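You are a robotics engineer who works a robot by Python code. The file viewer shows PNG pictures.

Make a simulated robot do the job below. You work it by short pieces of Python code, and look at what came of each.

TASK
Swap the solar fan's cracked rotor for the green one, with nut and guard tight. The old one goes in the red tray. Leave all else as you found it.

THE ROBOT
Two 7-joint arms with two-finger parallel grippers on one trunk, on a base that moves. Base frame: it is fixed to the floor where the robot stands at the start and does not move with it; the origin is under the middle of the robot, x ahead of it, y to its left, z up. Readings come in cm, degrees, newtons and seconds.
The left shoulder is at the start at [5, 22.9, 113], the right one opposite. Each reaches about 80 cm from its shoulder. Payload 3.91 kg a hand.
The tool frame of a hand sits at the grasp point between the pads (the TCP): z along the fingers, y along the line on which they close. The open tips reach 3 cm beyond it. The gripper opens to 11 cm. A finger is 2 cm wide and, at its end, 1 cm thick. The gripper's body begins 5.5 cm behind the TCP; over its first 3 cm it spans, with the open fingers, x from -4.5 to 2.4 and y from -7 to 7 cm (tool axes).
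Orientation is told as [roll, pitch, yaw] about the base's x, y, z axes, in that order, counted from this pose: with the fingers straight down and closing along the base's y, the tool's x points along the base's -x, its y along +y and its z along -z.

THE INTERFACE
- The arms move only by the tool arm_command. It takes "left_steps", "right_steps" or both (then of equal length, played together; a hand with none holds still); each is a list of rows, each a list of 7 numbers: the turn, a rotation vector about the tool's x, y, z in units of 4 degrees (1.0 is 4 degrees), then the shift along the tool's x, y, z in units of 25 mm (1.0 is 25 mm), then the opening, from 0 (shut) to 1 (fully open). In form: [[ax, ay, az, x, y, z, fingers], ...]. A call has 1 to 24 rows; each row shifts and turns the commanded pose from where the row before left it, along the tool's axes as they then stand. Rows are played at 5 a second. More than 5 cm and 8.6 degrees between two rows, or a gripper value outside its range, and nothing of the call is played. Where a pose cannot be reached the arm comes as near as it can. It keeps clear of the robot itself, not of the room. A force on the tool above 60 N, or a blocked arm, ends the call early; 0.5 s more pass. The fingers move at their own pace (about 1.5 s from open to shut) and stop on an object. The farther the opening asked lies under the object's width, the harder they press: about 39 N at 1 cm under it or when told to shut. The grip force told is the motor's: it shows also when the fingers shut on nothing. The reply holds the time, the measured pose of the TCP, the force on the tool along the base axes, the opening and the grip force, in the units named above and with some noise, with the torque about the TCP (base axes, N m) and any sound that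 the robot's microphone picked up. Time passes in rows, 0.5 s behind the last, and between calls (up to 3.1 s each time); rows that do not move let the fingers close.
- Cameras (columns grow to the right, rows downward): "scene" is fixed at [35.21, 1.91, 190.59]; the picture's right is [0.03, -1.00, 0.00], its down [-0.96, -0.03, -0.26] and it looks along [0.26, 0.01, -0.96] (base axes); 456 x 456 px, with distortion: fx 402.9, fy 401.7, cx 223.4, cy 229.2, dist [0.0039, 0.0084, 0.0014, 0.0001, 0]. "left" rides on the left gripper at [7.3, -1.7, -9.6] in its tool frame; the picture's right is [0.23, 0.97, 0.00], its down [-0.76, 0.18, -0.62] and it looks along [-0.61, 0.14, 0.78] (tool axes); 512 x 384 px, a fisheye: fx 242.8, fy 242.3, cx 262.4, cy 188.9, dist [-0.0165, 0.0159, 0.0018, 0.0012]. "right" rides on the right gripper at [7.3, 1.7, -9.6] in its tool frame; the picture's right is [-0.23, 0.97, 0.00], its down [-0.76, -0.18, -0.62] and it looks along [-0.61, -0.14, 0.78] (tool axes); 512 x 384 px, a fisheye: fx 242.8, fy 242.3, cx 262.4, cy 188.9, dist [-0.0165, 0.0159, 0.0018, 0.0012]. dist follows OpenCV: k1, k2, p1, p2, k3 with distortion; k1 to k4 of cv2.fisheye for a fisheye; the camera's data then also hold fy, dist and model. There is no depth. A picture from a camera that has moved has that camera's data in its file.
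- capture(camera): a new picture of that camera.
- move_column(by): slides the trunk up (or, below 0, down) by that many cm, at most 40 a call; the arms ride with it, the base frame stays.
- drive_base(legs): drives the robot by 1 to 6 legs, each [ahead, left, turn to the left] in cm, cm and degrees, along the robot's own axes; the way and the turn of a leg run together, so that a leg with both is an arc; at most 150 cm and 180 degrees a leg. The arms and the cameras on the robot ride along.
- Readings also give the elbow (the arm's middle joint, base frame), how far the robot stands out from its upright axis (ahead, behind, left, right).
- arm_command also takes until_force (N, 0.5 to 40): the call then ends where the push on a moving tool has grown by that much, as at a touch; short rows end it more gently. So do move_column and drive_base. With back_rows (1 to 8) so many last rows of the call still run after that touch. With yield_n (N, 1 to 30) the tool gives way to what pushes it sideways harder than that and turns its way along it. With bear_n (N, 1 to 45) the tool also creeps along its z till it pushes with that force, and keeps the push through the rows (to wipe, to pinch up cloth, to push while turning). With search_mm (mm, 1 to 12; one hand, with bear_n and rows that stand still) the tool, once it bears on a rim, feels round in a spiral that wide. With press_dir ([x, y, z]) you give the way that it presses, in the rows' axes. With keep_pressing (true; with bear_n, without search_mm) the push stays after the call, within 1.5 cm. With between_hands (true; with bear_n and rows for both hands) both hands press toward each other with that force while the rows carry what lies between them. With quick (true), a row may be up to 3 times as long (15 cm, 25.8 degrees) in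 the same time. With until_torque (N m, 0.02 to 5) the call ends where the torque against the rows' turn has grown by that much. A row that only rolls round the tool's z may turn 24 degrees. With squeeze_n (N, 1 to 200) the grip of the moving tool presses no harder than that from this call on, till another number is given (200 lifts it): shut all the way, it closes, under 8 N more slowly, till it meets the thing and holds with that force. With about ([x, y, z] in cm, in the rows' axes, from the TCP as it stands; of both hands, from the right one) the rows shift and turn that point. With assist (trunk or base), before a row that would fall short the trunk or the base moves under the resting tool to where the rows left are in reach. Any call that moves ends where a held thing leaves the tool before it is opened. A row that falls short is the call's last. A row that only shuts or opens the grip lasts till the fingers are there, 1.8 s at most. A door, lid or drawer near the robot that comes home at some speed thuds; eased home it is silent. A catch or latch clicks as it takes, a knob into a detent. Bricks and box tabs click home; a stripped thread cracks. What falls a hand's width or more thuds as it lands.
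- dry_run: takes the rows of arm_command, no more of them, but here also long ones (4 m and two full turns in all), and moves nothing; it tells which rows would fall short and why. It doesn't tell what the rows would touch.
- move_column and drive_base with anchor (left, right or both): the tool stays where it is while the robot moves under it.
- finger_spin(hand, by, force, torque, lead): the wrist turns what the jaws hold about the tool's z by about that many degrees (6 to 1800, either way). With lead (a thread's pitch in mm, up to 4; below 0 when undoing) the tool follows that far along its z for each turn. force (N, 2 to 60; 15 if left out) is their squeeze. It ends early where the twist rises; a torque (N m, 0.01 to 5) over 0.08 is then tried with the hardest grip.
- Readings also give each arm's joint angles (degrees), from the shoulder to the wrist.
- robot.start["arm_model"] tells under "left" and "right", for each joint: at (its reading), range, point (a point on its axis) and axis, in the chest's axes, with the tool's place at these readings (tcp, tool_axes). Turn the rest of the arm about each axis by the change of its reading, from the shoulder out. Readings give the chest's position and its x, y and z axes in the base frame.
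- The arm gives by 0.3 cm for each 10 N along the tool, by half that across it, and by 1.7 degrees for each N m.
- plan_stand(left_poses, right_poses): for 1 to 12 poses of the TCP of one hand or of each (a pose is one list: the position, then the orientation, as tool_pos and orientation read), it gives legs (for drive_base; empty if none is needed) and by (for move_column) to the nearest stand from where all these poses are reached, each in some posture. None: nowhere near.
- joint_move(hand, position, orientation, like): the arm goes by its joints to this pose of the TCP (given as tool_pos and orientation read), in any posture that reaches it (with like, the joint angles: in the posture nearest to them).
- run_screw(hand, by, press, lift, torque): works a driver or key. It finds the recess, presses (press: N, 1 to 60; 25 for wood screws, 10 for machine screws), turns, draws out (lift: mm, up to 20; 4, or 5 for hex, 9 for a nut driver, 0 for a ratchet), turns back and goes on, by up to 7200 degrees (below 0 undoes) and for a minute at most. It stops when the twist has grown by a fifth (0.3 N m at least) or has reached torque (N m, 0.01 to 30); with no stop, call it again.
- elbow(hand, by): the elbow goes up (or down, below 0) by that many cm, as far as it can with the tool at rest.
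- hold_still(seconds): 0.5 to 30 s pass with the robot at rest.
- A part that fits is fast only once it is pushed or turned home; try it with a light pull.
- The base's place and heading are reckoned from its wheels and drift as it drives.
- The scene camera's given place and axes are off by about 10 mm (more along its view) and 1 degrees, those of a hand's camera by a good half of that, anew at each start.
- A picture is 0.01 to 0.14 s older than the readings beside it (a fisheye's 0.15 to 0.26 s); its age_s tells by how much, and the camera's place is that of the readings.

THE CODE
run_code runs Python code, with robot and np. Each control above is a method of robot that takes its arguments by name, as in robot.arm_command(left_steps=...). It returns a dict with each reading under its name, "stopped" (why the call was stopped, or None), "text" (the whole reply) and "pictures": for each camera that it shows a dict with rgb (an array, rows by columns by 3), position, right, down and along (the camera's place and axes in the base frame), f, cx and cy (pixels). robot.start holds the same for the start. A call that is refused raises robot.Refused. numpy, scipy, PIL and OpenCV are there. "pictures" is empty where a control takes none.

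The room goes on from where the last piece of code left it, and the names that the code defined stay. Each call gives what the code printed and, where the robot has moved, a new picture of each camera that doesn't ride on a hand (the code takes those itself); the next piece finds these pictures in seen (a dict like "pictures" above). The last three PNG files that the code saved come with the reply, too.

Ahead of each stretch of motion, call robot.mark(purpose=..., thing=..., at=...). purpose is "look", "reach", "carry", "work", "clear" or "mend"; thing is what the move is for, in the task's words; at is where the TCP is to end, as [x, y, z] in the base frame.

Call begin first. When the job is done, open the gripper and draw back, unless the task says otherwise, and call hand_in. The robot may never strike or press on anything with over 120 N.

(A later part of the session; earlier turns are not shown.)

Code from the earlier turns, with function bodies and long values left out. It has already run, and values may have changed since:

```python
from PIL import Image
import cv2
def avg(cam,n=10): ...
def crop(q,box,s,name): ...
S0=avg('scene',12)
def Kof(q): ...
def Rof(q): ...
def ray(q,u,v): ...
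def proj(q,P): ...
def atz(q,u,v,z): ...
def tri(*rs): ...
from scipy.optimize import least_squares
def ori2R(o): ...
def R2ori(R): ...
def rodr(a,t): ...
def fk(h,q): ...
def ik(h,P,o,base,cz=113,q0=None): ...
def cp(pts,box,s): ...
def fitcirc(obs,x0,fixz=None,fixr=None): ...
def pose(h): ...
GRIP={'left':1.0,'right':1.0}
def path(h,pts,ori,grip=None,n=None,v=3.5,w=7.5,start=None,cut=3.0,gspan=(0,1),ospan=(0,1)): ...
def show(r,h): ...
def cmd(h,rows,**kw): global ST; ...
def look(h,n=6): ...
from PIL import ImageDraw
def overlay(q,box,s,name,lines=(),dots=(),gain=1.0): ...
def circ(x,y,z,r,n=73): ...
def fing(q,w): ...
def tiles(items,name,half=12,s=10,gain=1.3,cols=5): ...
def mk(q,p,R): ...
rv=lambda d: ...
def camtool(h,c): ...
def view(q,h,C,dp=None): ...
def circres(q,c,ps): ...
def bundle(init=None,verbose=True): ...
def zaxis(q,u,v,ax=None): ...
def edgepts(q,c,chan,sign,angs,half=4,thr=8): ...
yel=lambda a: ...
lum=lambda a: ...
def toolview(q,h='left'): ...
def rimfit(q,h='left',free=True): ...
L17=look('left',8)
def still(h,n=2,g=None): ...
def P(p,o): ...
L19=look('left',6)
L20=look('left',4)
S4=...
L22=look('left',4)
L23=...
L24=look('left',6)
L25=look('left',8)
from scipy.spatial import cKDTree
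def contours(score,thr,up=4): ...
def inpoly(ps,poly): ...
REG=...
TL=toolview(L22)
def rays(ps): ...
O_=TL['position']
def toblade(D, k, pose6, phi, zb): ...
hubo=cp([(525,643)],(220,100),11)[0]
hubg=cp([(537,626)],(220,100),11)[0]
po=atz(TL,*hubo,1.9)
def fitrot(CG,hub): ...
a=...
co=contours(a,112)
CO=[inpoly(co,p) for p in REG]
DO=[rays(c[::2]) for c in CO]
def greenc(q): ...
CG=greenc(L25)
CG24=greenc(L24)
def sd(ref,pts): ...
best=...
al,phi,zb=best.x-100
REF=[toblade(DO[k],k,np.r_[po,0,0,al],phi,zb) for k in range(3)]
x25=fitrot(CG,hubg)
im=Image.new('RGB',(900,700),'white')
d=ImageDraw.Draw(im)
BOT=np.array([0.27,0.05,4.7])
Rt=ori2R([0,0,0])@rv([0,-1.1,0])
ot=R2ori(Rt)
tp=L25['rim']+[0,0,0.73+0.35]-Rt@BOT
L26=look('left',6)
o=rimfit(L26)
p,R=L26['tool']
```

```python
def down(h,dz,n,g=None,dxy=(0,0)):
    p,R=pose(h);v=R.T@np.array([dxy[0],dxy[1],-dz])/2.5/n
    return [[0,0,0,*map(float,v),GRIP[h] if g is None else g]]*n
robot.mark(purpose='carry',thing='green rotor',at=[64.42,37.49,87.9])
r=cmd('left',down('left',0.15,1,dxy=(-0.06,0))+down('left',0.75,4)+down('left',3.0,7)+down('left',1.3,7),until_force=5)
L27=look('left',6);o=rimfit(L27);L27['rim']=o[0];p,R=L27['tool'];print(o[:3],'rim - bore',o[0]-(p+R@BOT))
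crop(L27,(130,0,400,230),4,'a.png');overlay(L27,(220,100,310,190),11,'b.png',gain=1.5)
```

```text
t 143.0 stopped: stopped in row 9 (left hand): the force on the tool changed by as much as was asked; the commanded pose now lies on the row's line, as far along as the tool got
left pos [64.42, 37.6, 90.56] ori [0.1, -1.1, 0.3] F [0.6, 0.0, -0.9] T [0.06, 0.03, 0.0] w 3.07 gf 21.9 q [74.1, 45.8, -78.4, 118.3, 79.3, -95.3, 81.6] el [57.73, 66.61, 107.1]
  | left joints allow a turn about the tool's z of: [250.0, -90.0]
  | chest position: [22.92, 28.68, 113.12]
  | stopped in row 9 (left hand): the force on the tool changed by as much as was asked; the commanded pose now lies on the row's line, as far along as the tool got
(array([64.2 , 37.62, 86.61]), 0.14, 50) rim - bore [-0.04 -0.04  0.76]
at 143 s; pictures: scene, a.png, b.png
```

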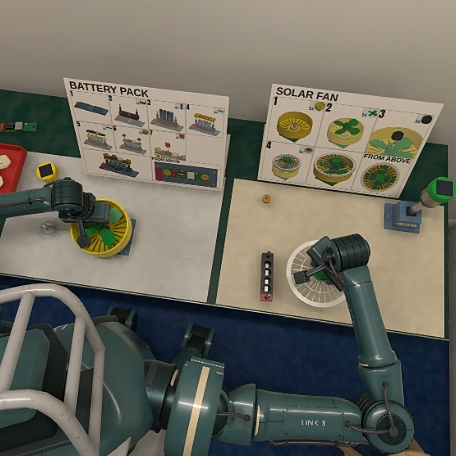

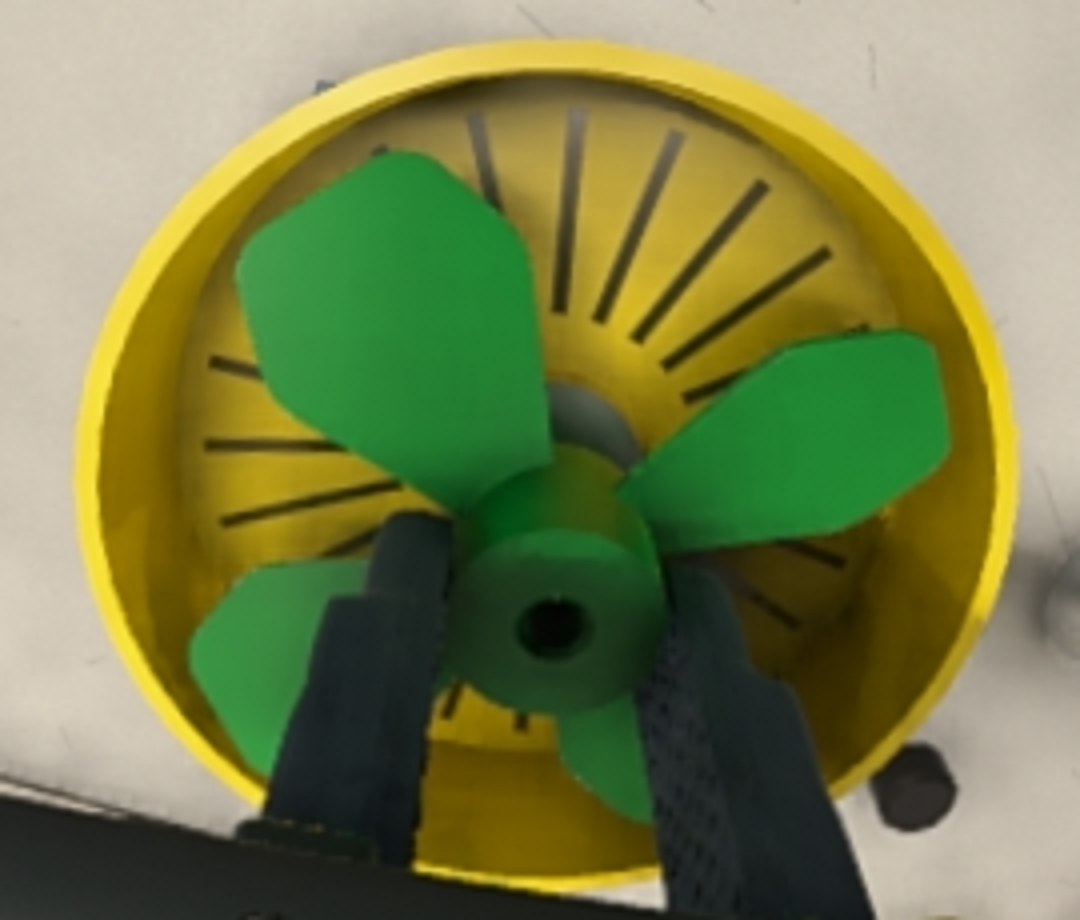

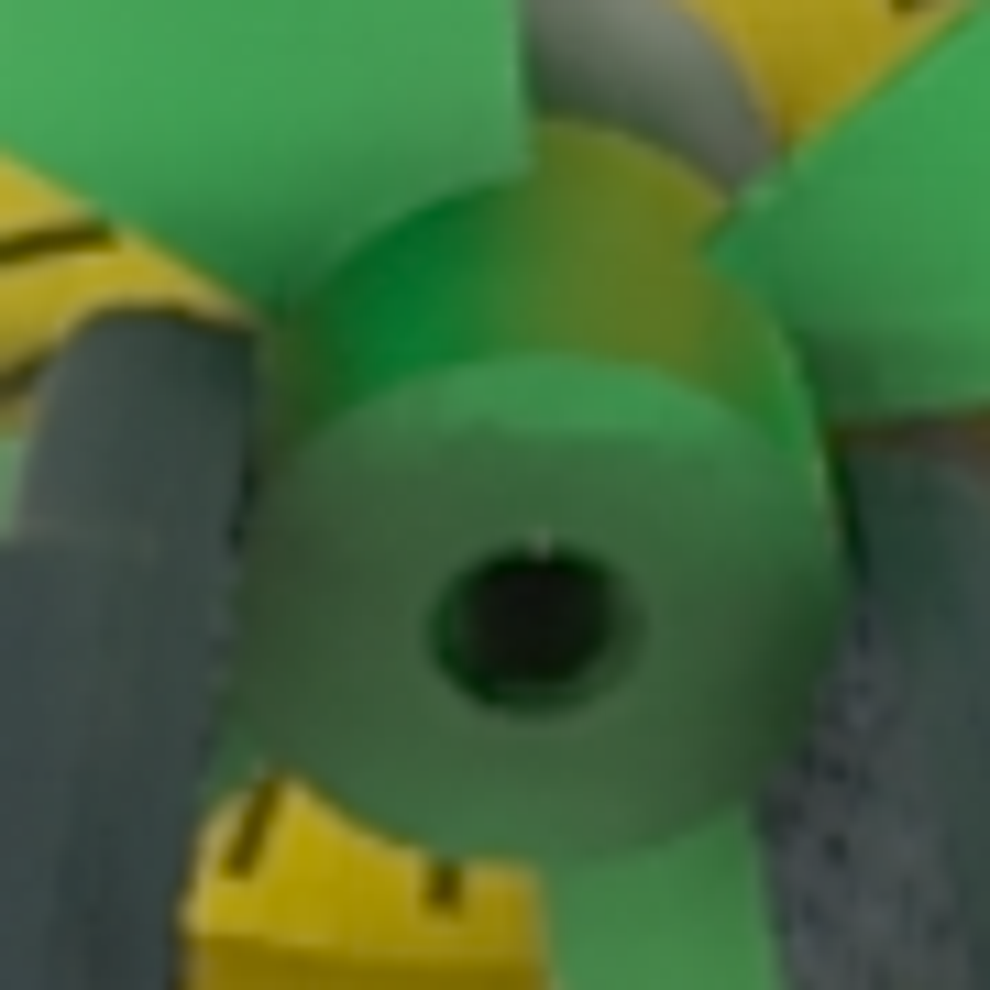

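```python
tiles([('L17',L17,(265,132)),('L19',L19,(267,160)),('L20',L20,(267,157)),('L22',L22,(267,157)),('L23',L23,(266.8,128.5)),('L27',L27,(268,156)),('S4',S4,(101,227.5)),('L26',L26,(268,107)),('card',S0,(293.5,126))],'a.png',half=15,s=14,gain=1.6,cols=3)
```

```text
at 143 s; pictures: a.png
```

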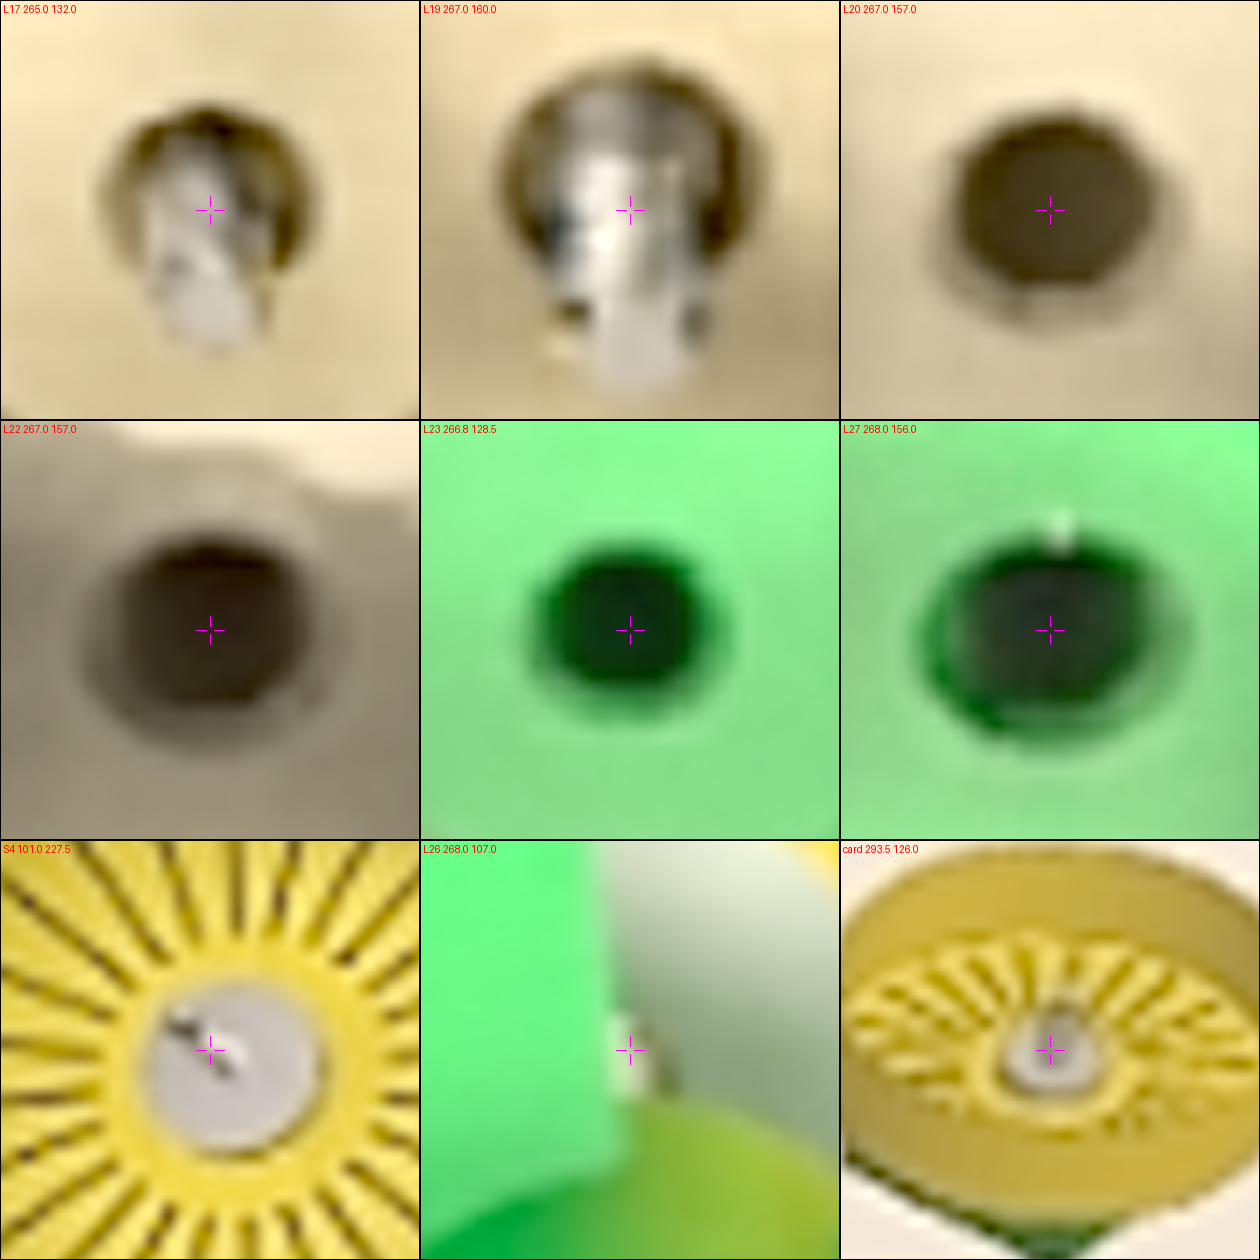

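```python
robot.mark(purpose='work',thing='green rotor',at=[64.42,37.58,87.9])
r=cmd('left',still('left',3),bear_n=8,search_mm=2)
L28=look('left',6);o=rimfit(L28);L28['rim']=o[0];p,R=L28['tool'];print(o[:3],'rim - bore',o[0]-(p+R@BOT))
crop(L28,(110,0,420,250),4,'a.png');overlay(L28,(220,100,310,190),11,'b.png',gain=1.5)
```

```text
t 161.4 stopped: None
left pos [64.23, 37.38, 87.89] ori [0.6, -2.1, 0.6] F [-2.7, -1.0, 9.1] T [0.11, 0.04, 0.05] w 3.06 gf 21.3 q [69.6, 45.3, -78.3, 118.2, 73.9, -94.2, 81.7] el [57.01, 66.65, 105.2]
  | left joints allow a turn about the tool's z of: [250.0, -90.0]
  | the left tool went since the first touch: [-0.05, -0.01, -0.5]
  | chest position: [22.79, 28.6, 113.07]
(array([64.13, 37.42, 86.54]), 0.15, 49) rim - bore [ 0.   -0.06  3.35]
at 161 s; pictures: scene, a.png, b.png
```

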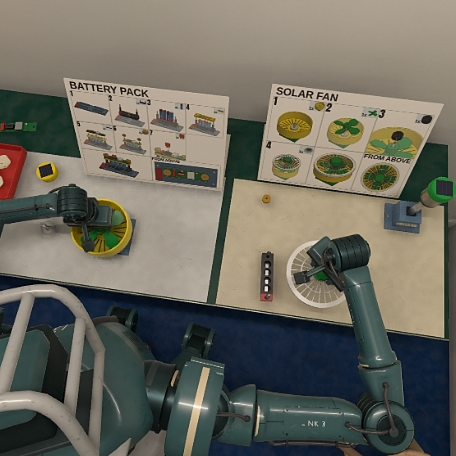

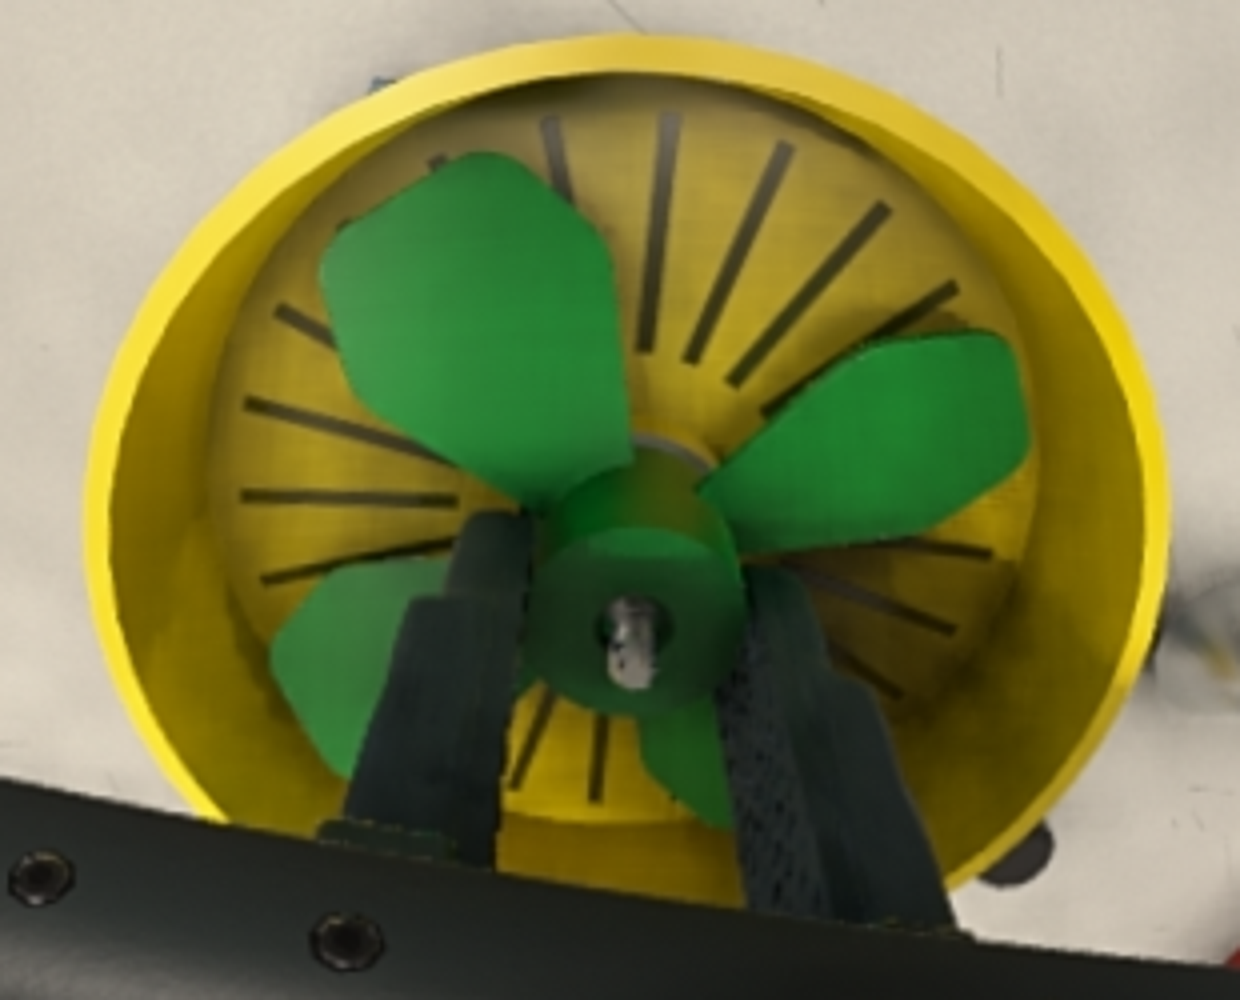

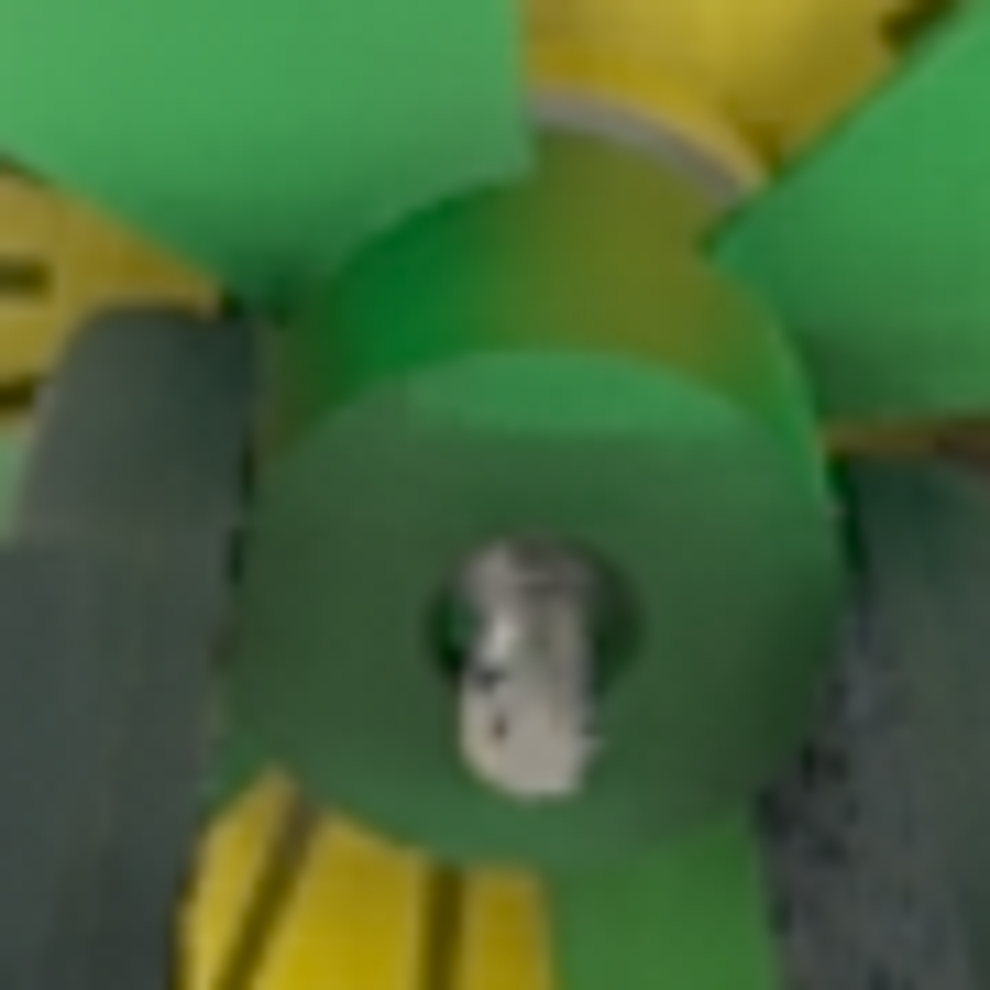

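```python
robot.mark(purpose='clear',thing='green rotor',at=[64.25,37.4,93])
r=cmd('left',[[0,0,0,0,0,-0.1,0.42]]+still('left',1,0.42))
L29=look('left',4);o=rimfit(L29);print(o[:3])
robot.mark(purpose='reach',thing='nut',at=[73.44,52.0,80.85])
p=pose('left')[0]
rows=path('left',[[p[0],p[1],94.5],[73.44,52.0,93.5],[73.44,52.0,83.2]],[0,0,57],n=14,cut=3.5,ospan=(0.1,0.8))+still('left',2)
r=cmd('left',rows)
L30=look('left',6);overlay(L30,(200,70,330,200),8,'a.png',gain=1.5);crop(L29,(0,0,512,384),2,'b.png')
S5=avg('scene',8);crop(S5,(50,180,150,280),10,'c.png')
```

```text
t 162.1 stopped: None
left pos [64.2, 37.41, 88.03] ori [0.6, -1.6, 0.3] F [-2.2, -4.0, 4.7] T [0.04, -0.05, -0.03] w 4.59 gf 0.1 q [69.8, 45.3, -78.2, 118.1, 74.5, -94.5, 81.4] el [57.65, 66.65, 105.5]
  | left joints allow a turn about the tool's z of: [250.0, -90.0]
  | chest position: [22.93, 28.57, 113.12]
(array([64.12, 37.68, 86.58]), 0.19, 48)
t 165.6 stopped: None
left pos [73.61, 52.21, 83.17] ori [0.1, -0.3, 57.0] F [-0.4, 0.0, -0.4] T [0.02, 0.0, 0.0] w 4.67 gf 0.1 q [62.1, 59.6, -73.1, 98.1, 75.0, -84.6, 104.5] el [51.96, 72.96, 105.55]
  | left joints allow a turn about the tool's z of: [270.0, -70.0]
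  | chest position: [22.97, 28.6, 113.17]
at 166 s; pictures: scene, a.png, b.png, c.png
```

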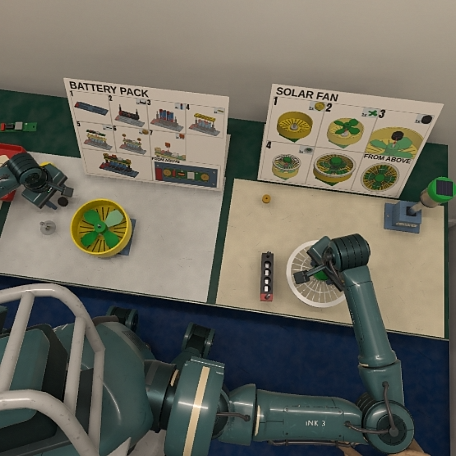

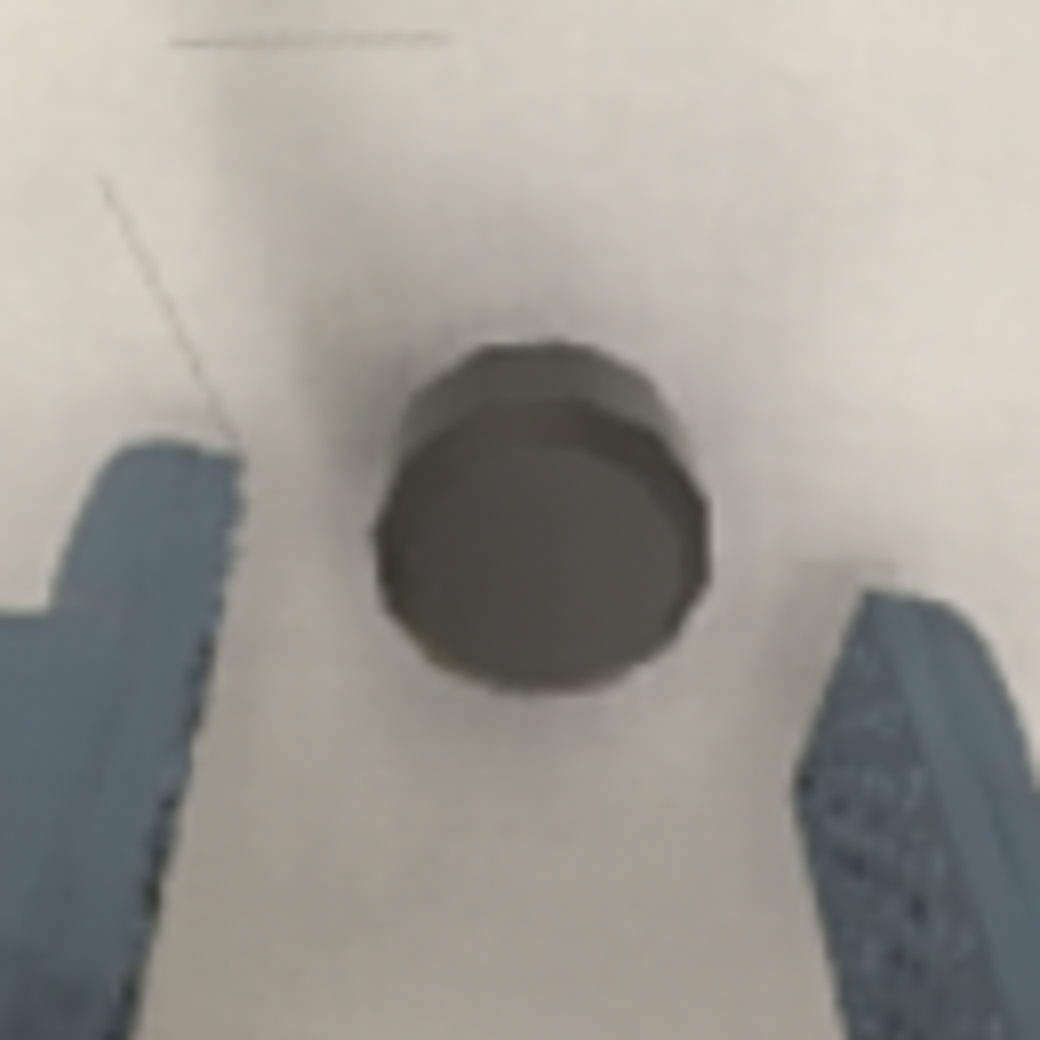

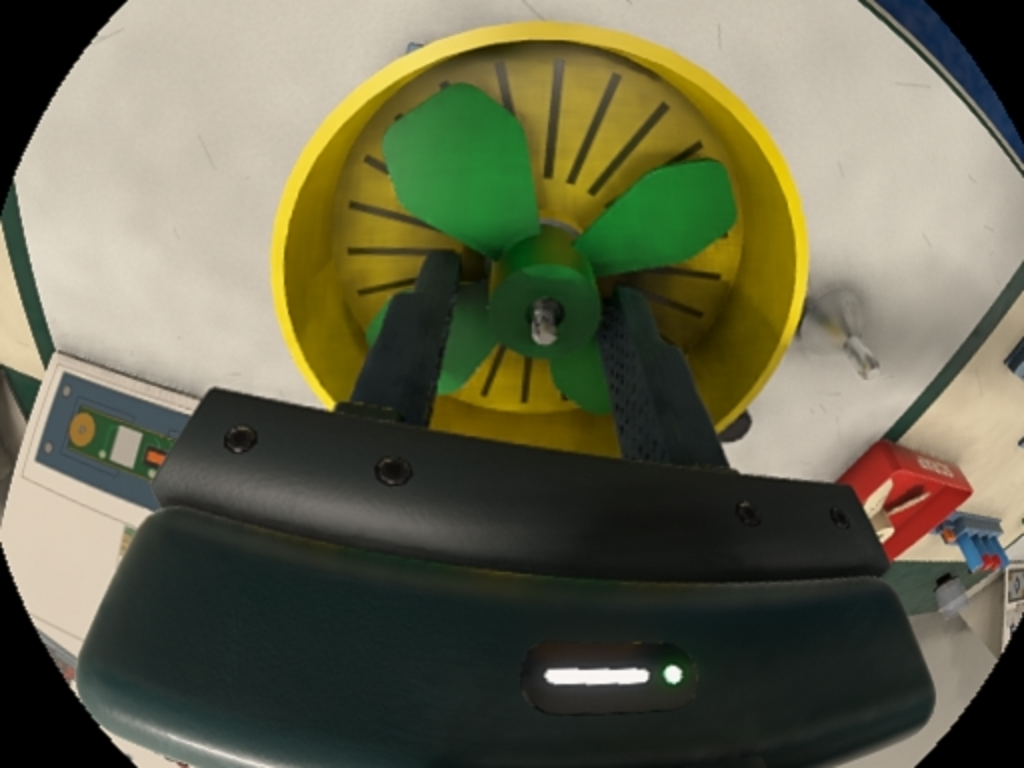

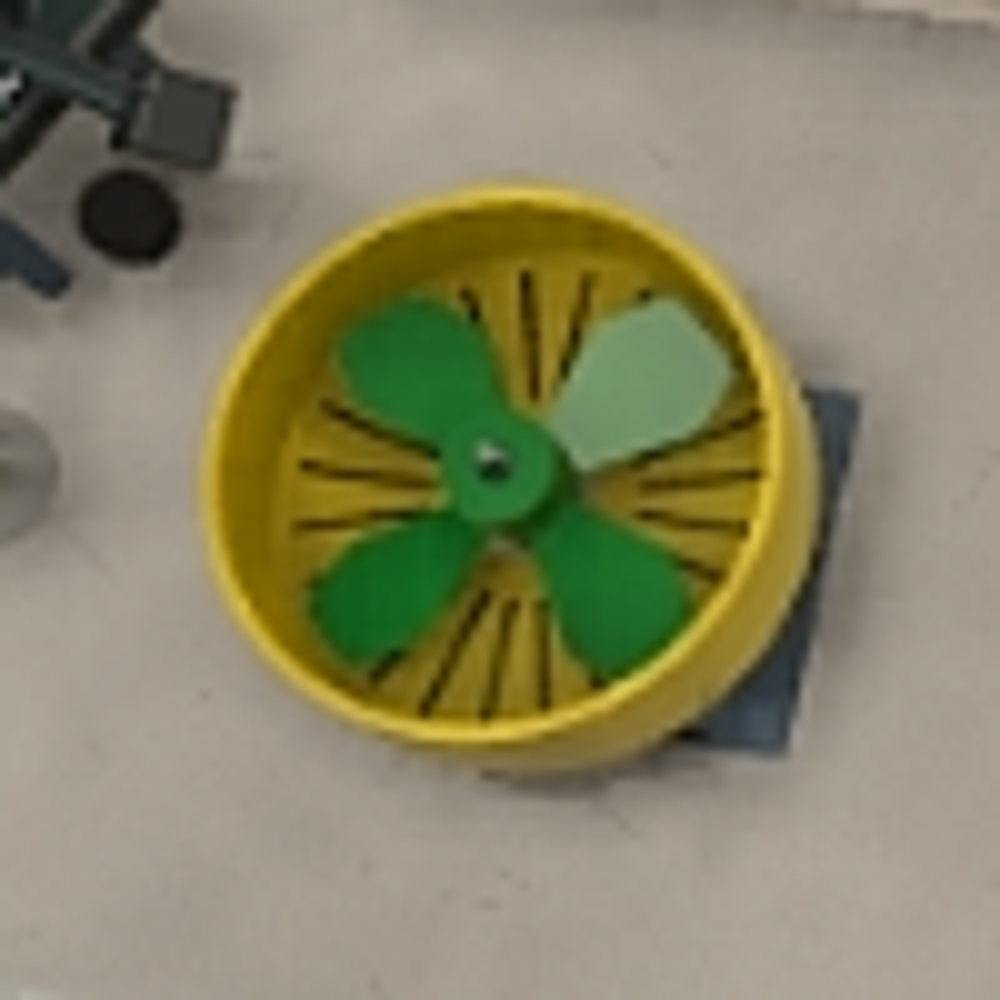

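```python
B=(200,70)
def nuttool(ps,z=None):
    ps=cp(ps,B,8)
    s=least_squares(lambda x:circres(TL,[x[0]-10,x[1]-10,(x[2]-10 if z is None else z),1.105],ps),[10,10,12],diff_step=1e-4);return s.x-10
print('L10',nuttool([(385,710),(405,640),(460,603),(530,590),(610,600),(670,645),(695,710),(680,785),(620,833),(540,850),(460,835),(400,785)]))
print('L16',nuttool([(382,730),(405,665),(460,622),(530,610),(600,620),(660,662),(685,730),(668,805),(610,853),(530,870),(450,855),(398,800)]))
n30=[(408,560),(428,497),(475,455),(540,440),(610,450),(660,495),(680,560),(660,632),(605,680),(540,696),(470,680),(422,630)]
print('L30',nuttool(n30),nuttool(n30,z=1.72+2.3))
p,R=L30['tool'];nt=nuttool(n30,z=4.02);nt[2]=4.02;NW=p+R@nt;print(NW)
```

```text
L10 [-0.06  0.03  1.79]
L16 [-0.29  0.05  1.89]
L30 [0.19 0.05 3.71] [0.04 0.1  2.  ]
[73.51 52.25 79.15]
at 166 s; pictures: none, as the robot has not moved
```

```python
robot.mark(purpose='reach',thing='nut',at=[73.52,52.23,80.87])
r=cmd('left',path('left',[[73.52,52.23,80.87]],[0,0,57],n=4)+still('left',3,0.0),squeeze_n=20)
L31=look('left',4);overlay(L31,(200,70,330,200),8,'a.png',gain=1.5)
if 2.5<r['left_grip_width']<2.95:
    AX=np.array([64.12,37.68])
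    robot.mark(purpose='carry',thing='nut',at=[AX[0],AX[1],90.0])
    rows=path('left',[[73.52,52.23,93.5],[AX[0],AX[1],94],[AX[0],AX[1],91.4]],[0,0,70],n=13,cut=3.5,ospan=(0.3,0.9))+still('left',3)
    r=cmd('left',rows)
    L32=look('left',8);o=rimfit(L32);L32['rim']=o[0];p,R=L32['tool'];print(o[:3],'rim in tool',R.T@(o[0]-p))
    overlay(L32,(200,70,330,200),8,'b.png',gain=1.5);crop(L32,(0,0,512,384),2,'c.png')
```

```text
t 168.2 stopped: None
left pos [73.57, 52.07, 80.96] ori [0.1, 0.0, 56.8] F [-1.8, 0.7, 5.4] T [0.04, 0.05, -0.04] w 2.73 gf 17.1 q [59.9, 58.8, -73.7, 96.3, 73.7, -82.0, 103.7] el [51.82, 72.54, 104.65]
  | left joints allow a turn about the tool's z of: [270.0, -70.0]
  | chest position: [22.82, 28.58, 113.2]
t 171.5 stopped: None
left pos [64.23, 37.86, 91.36] ori [0.1, 0.1, 70.3] F [-0.8, -0.7, 0.2] T [-0.01, 0.03, 0.0] w 2.72 gf 18.5 q [70.1, 45.5, -72.1, 118.5, 79.5, -99.4, 150.6] el [57.26, 66.61, 105.73]
  | left joints allow a turn about the tool's z of: [320.0, -20.0]
  | chest position: [22.86, 28.59, 113.17]
(array([64.07, 37.77, 86.62]), 0.15, 50) rim in tool [0.13 0.11 4.74]
at 172 s; pictures: scene, a.png, b.png, c.png
```

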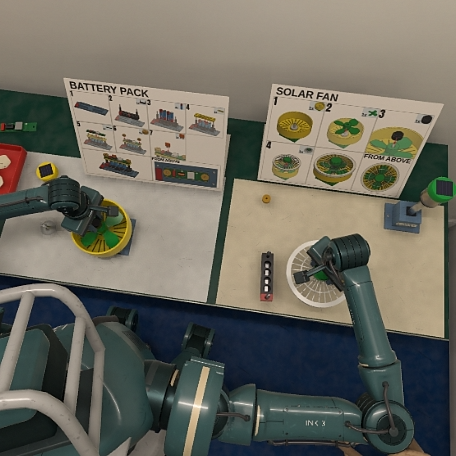

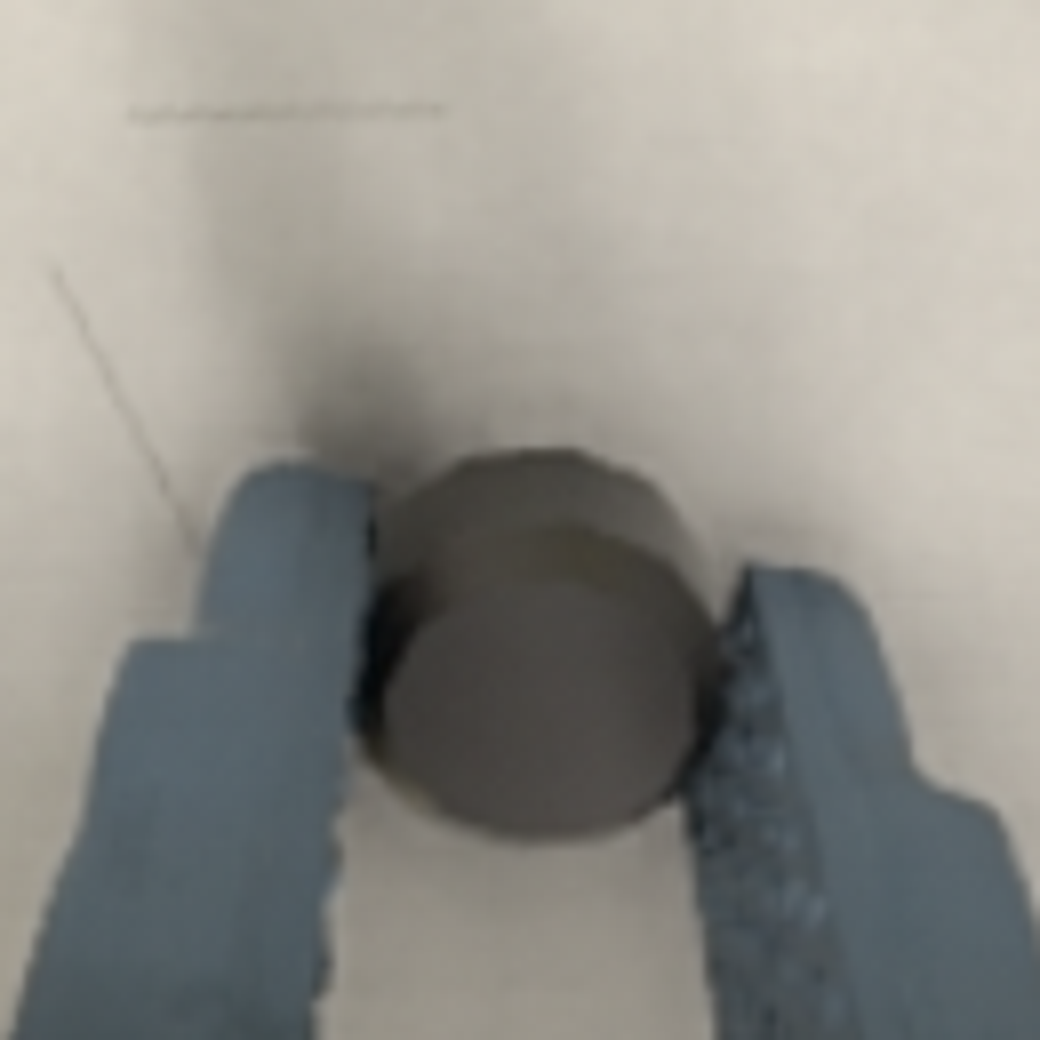

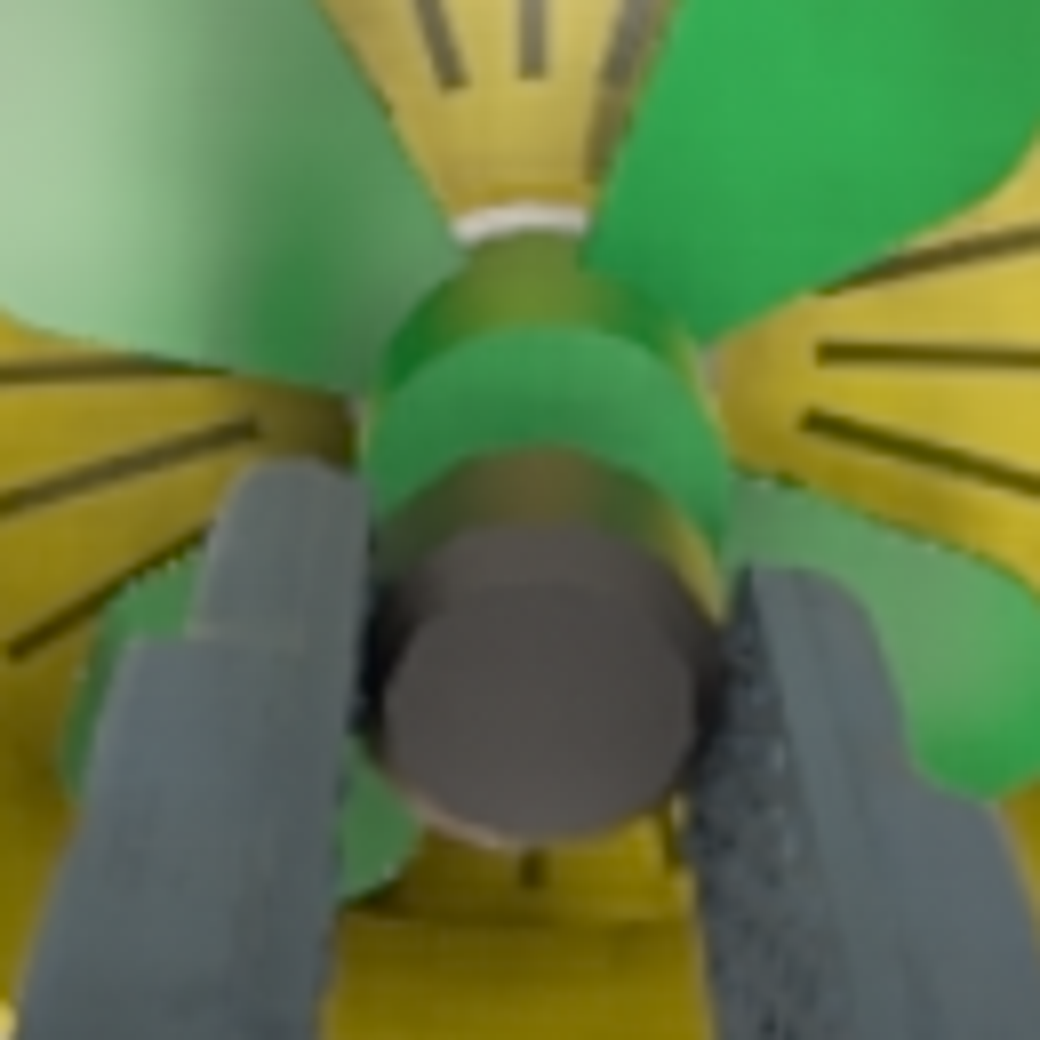

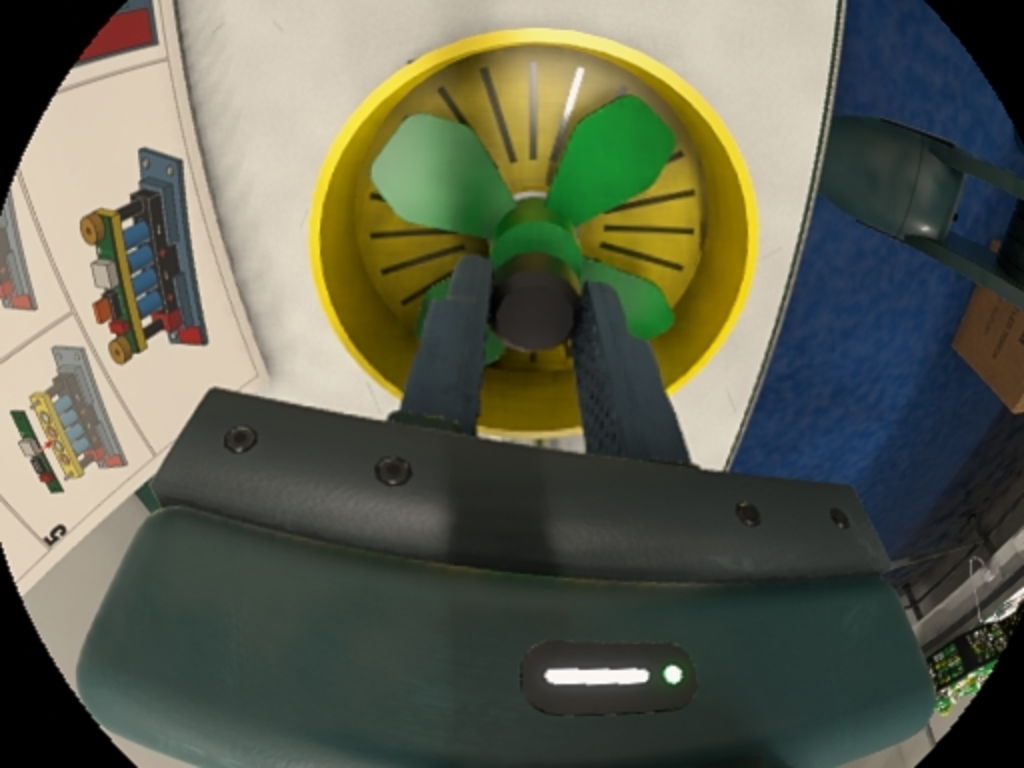

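```python
r=cmd('left',[[0,0,0,0.20/2.5,0.07/2.5,0.35/2.5,0.0]]+still('left',2))
L33=look('left',6);o=rimfit(L33);p,R=L33['tool'];e=R.T@(o[0]-p);print(o[:3],'rim in tool',e)
d=e[:2]-[-0.07,0.04];print(d)
if np.linalg.norm(d)<0.2:
    r=cmd('left',[[0,0,0,float(d[0]*.8/2.5),float(d[1]*.8/2.5),0.03,0.0]]+[[0,0,0,0,0,0.05,0.0]]*12,until_force=3.5)
    L34=look('left',6);o=rimfit(L34);p,R=L34['tool'];e=R.T@(o[0]-p);print(o[:3],'rim in tool',e)
    overlay(L34,(200,70,330,200),8,'b.png',gain=1.5)
```

```text
t 172.2 stopped: None
left pos [64.02, 37.65, 90.98] ori [0.1, 0.1, 70.3] F [0.2, -0.2, 0.9] T [-0.01, -0.02, 0.04] w 2.72 gf 19.9 q [69.7, 45.4, -72.5, 118.5, 79.0, -99.0, 150.7] el [57.33, 66.76, 105.61]
  | left joints allow a turn about the tool's z of: [320.0, -20.0]
  | chest position: [22.86, 28.58, 113.17]
(array([63.97, 37.64, 86.65]), 0.16, 50) rim in tool [0.02 0.04 4.33]
[0.09 0.  ]
t 173.8 stopped: stopped in row 6 (left hand): the force on the tool changed by as much as was asked; the commanded pose now lies on the row's line, as far along as the tool got
left pos [64.06, 37.58, 90.64] ori [0.0, 0.0, 70.3] F [0.8, 0.8, -0.5] T [0.01, -0.05, -0.01] w 2.72 gf 19.5 q [69.3, 45.3, -72.7, 118.7, 78.3, -98.7, 150.9] el [57.2, 66.64, 105.38]
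  | left joints allow a turn about the tool's z of: [320.0, -20.0]
  | chest position: [22.87, 28.59, 113.17]
  | stopped in row 6 (left hand): the force on the tool changed by as much as was asked; the commanded pose now lies on the row's line, as far along as the tool got
(array([64.08, 37.65, 86.66]), 0.19, 50) rim in tool [-0.07  0.01  3.98]
at 174 s; pictures: scene, b.png
```

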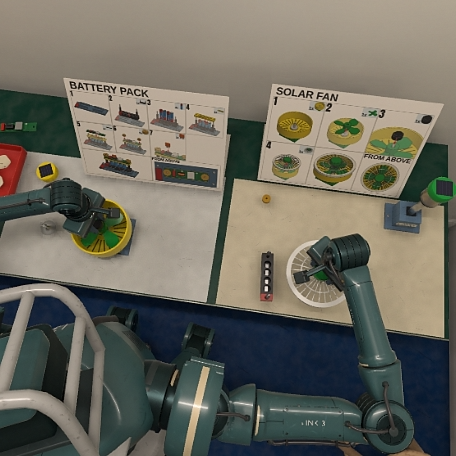

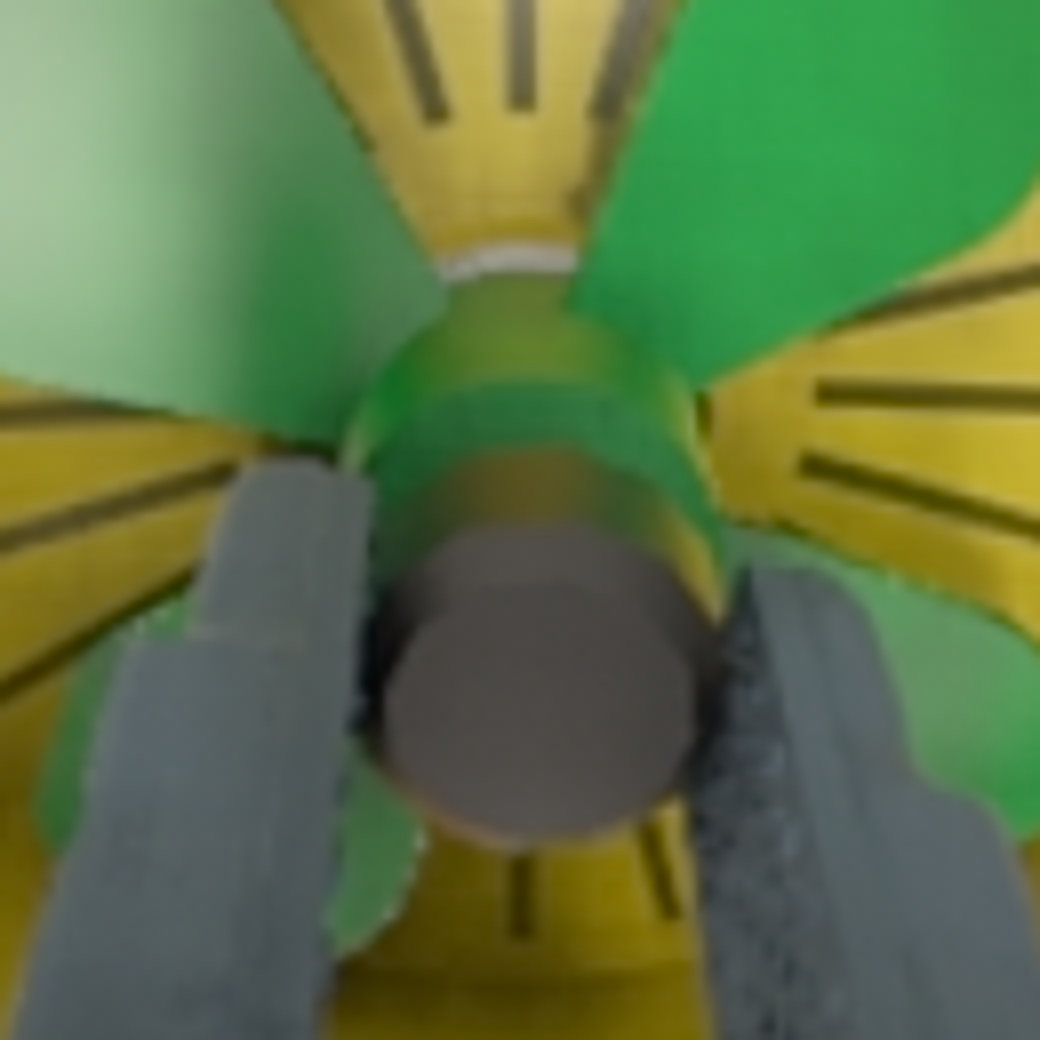

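```python
robot.mark(purpose='work',thing='nut',at=[64.08,37.62,89.6])
r=cmd('left',still('left',3)+[[0,0,3,0,0,0,0.0]]*5+still('left',2),bear_n=5)
def chk():
    q=look('left',6);o=rimfit(q);q['rim']=o[0];p,R=q['tool'];e=R.T@(o[0]-p);print(o[:3],'rim in tool',e);overlay(q,(200,70,330,200),8,'b.png',gain=1.5);return q
L35=chk()
```

```text
t 176.1 stopped: None
left pos [64.18, 37.45, 89.97] ori [-0.3, -0.4, 10.1] F [3.8, -2.1, 4.1] T [0.07, -0.01, 0.07] w 2.72 gf 19.5 q [70.5, 45.8, -75.3, 118.7, 77.9, -96.4, 90.9] el [57.18, 66.53, 106.1]
  | left joints allow a turn about the tool's z of: [260.0, -80.0]
  | chest position: [22.97, 28.57, 113.12]
(array([64.21, 37.48, 86.61]), 0.18, 50) rim in tool [-0.02  0.04  3.36]
at 176 s; pictures: scene, b.png
```

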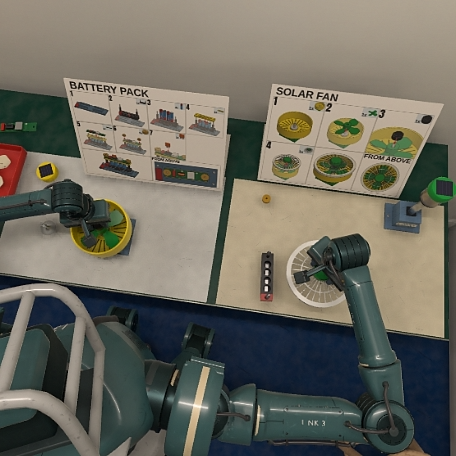

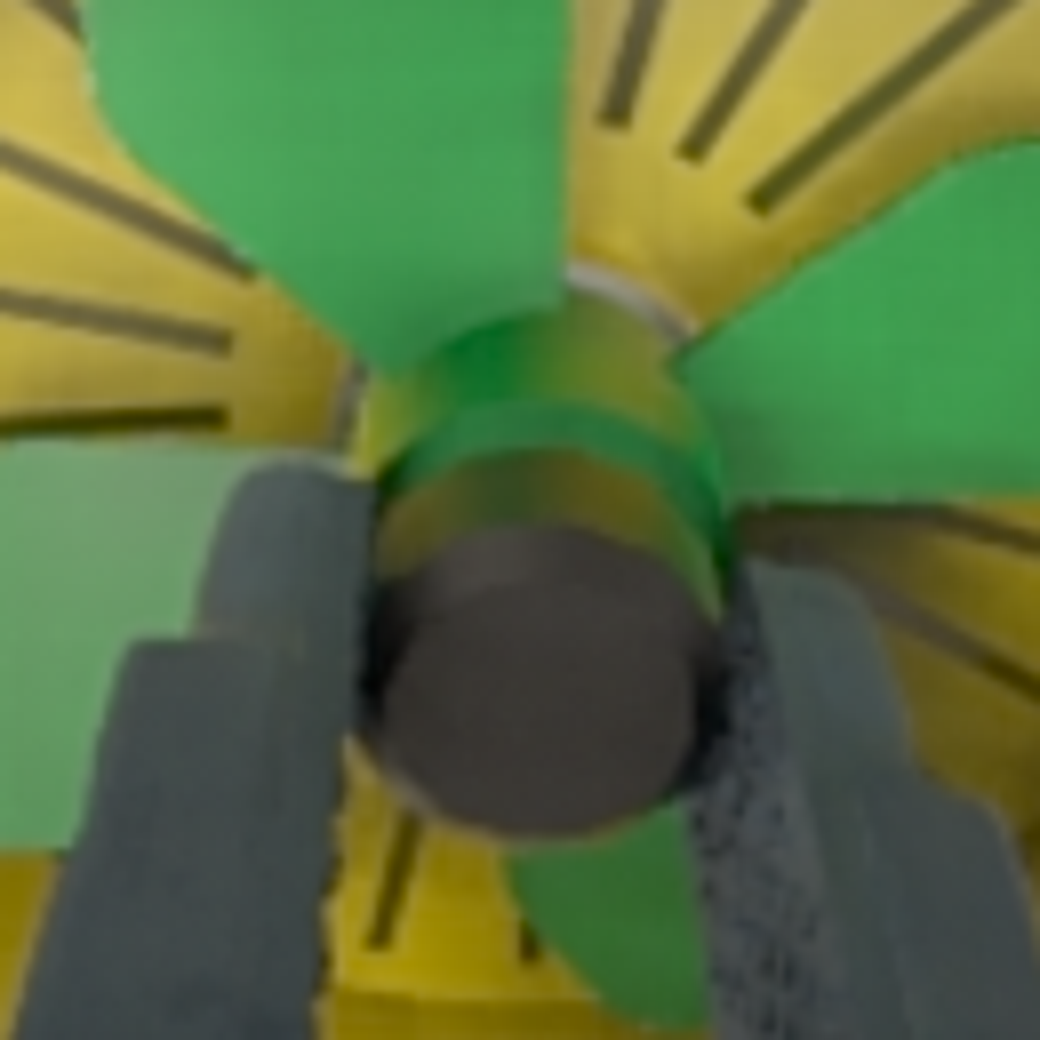

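```python
r=cmd('left',[[0,0,4.8,0,0,0,0.0]]*12+still('left',1),bear_n=4,until_torque=0.3)
L36=chk()
```

```text
t 178.9 stopped: None
left pos [63.96, 37.58, 90.0] ori [0.2, 0.1, 139.4] F [-2.0, 0.3, 5.4] T [0.07, 0.05, 0.0] w 2.71 gf 19.3 q [76.5, 46.7, -82.6, 118.7, 80.8, -92.0, -139.0] el [57.53, 67.08, 108.05]
  | left joints allow a turn about the tool's z of: [30.0, -310.0]
  | chest position: [22.93, 28.7, 112.97]
(array([63.91, 37.56, 86.72]), 0.14, 50) rim in tool [-0.03  0.04  3.28]
at 179 s; pictures: scene, b.png
```

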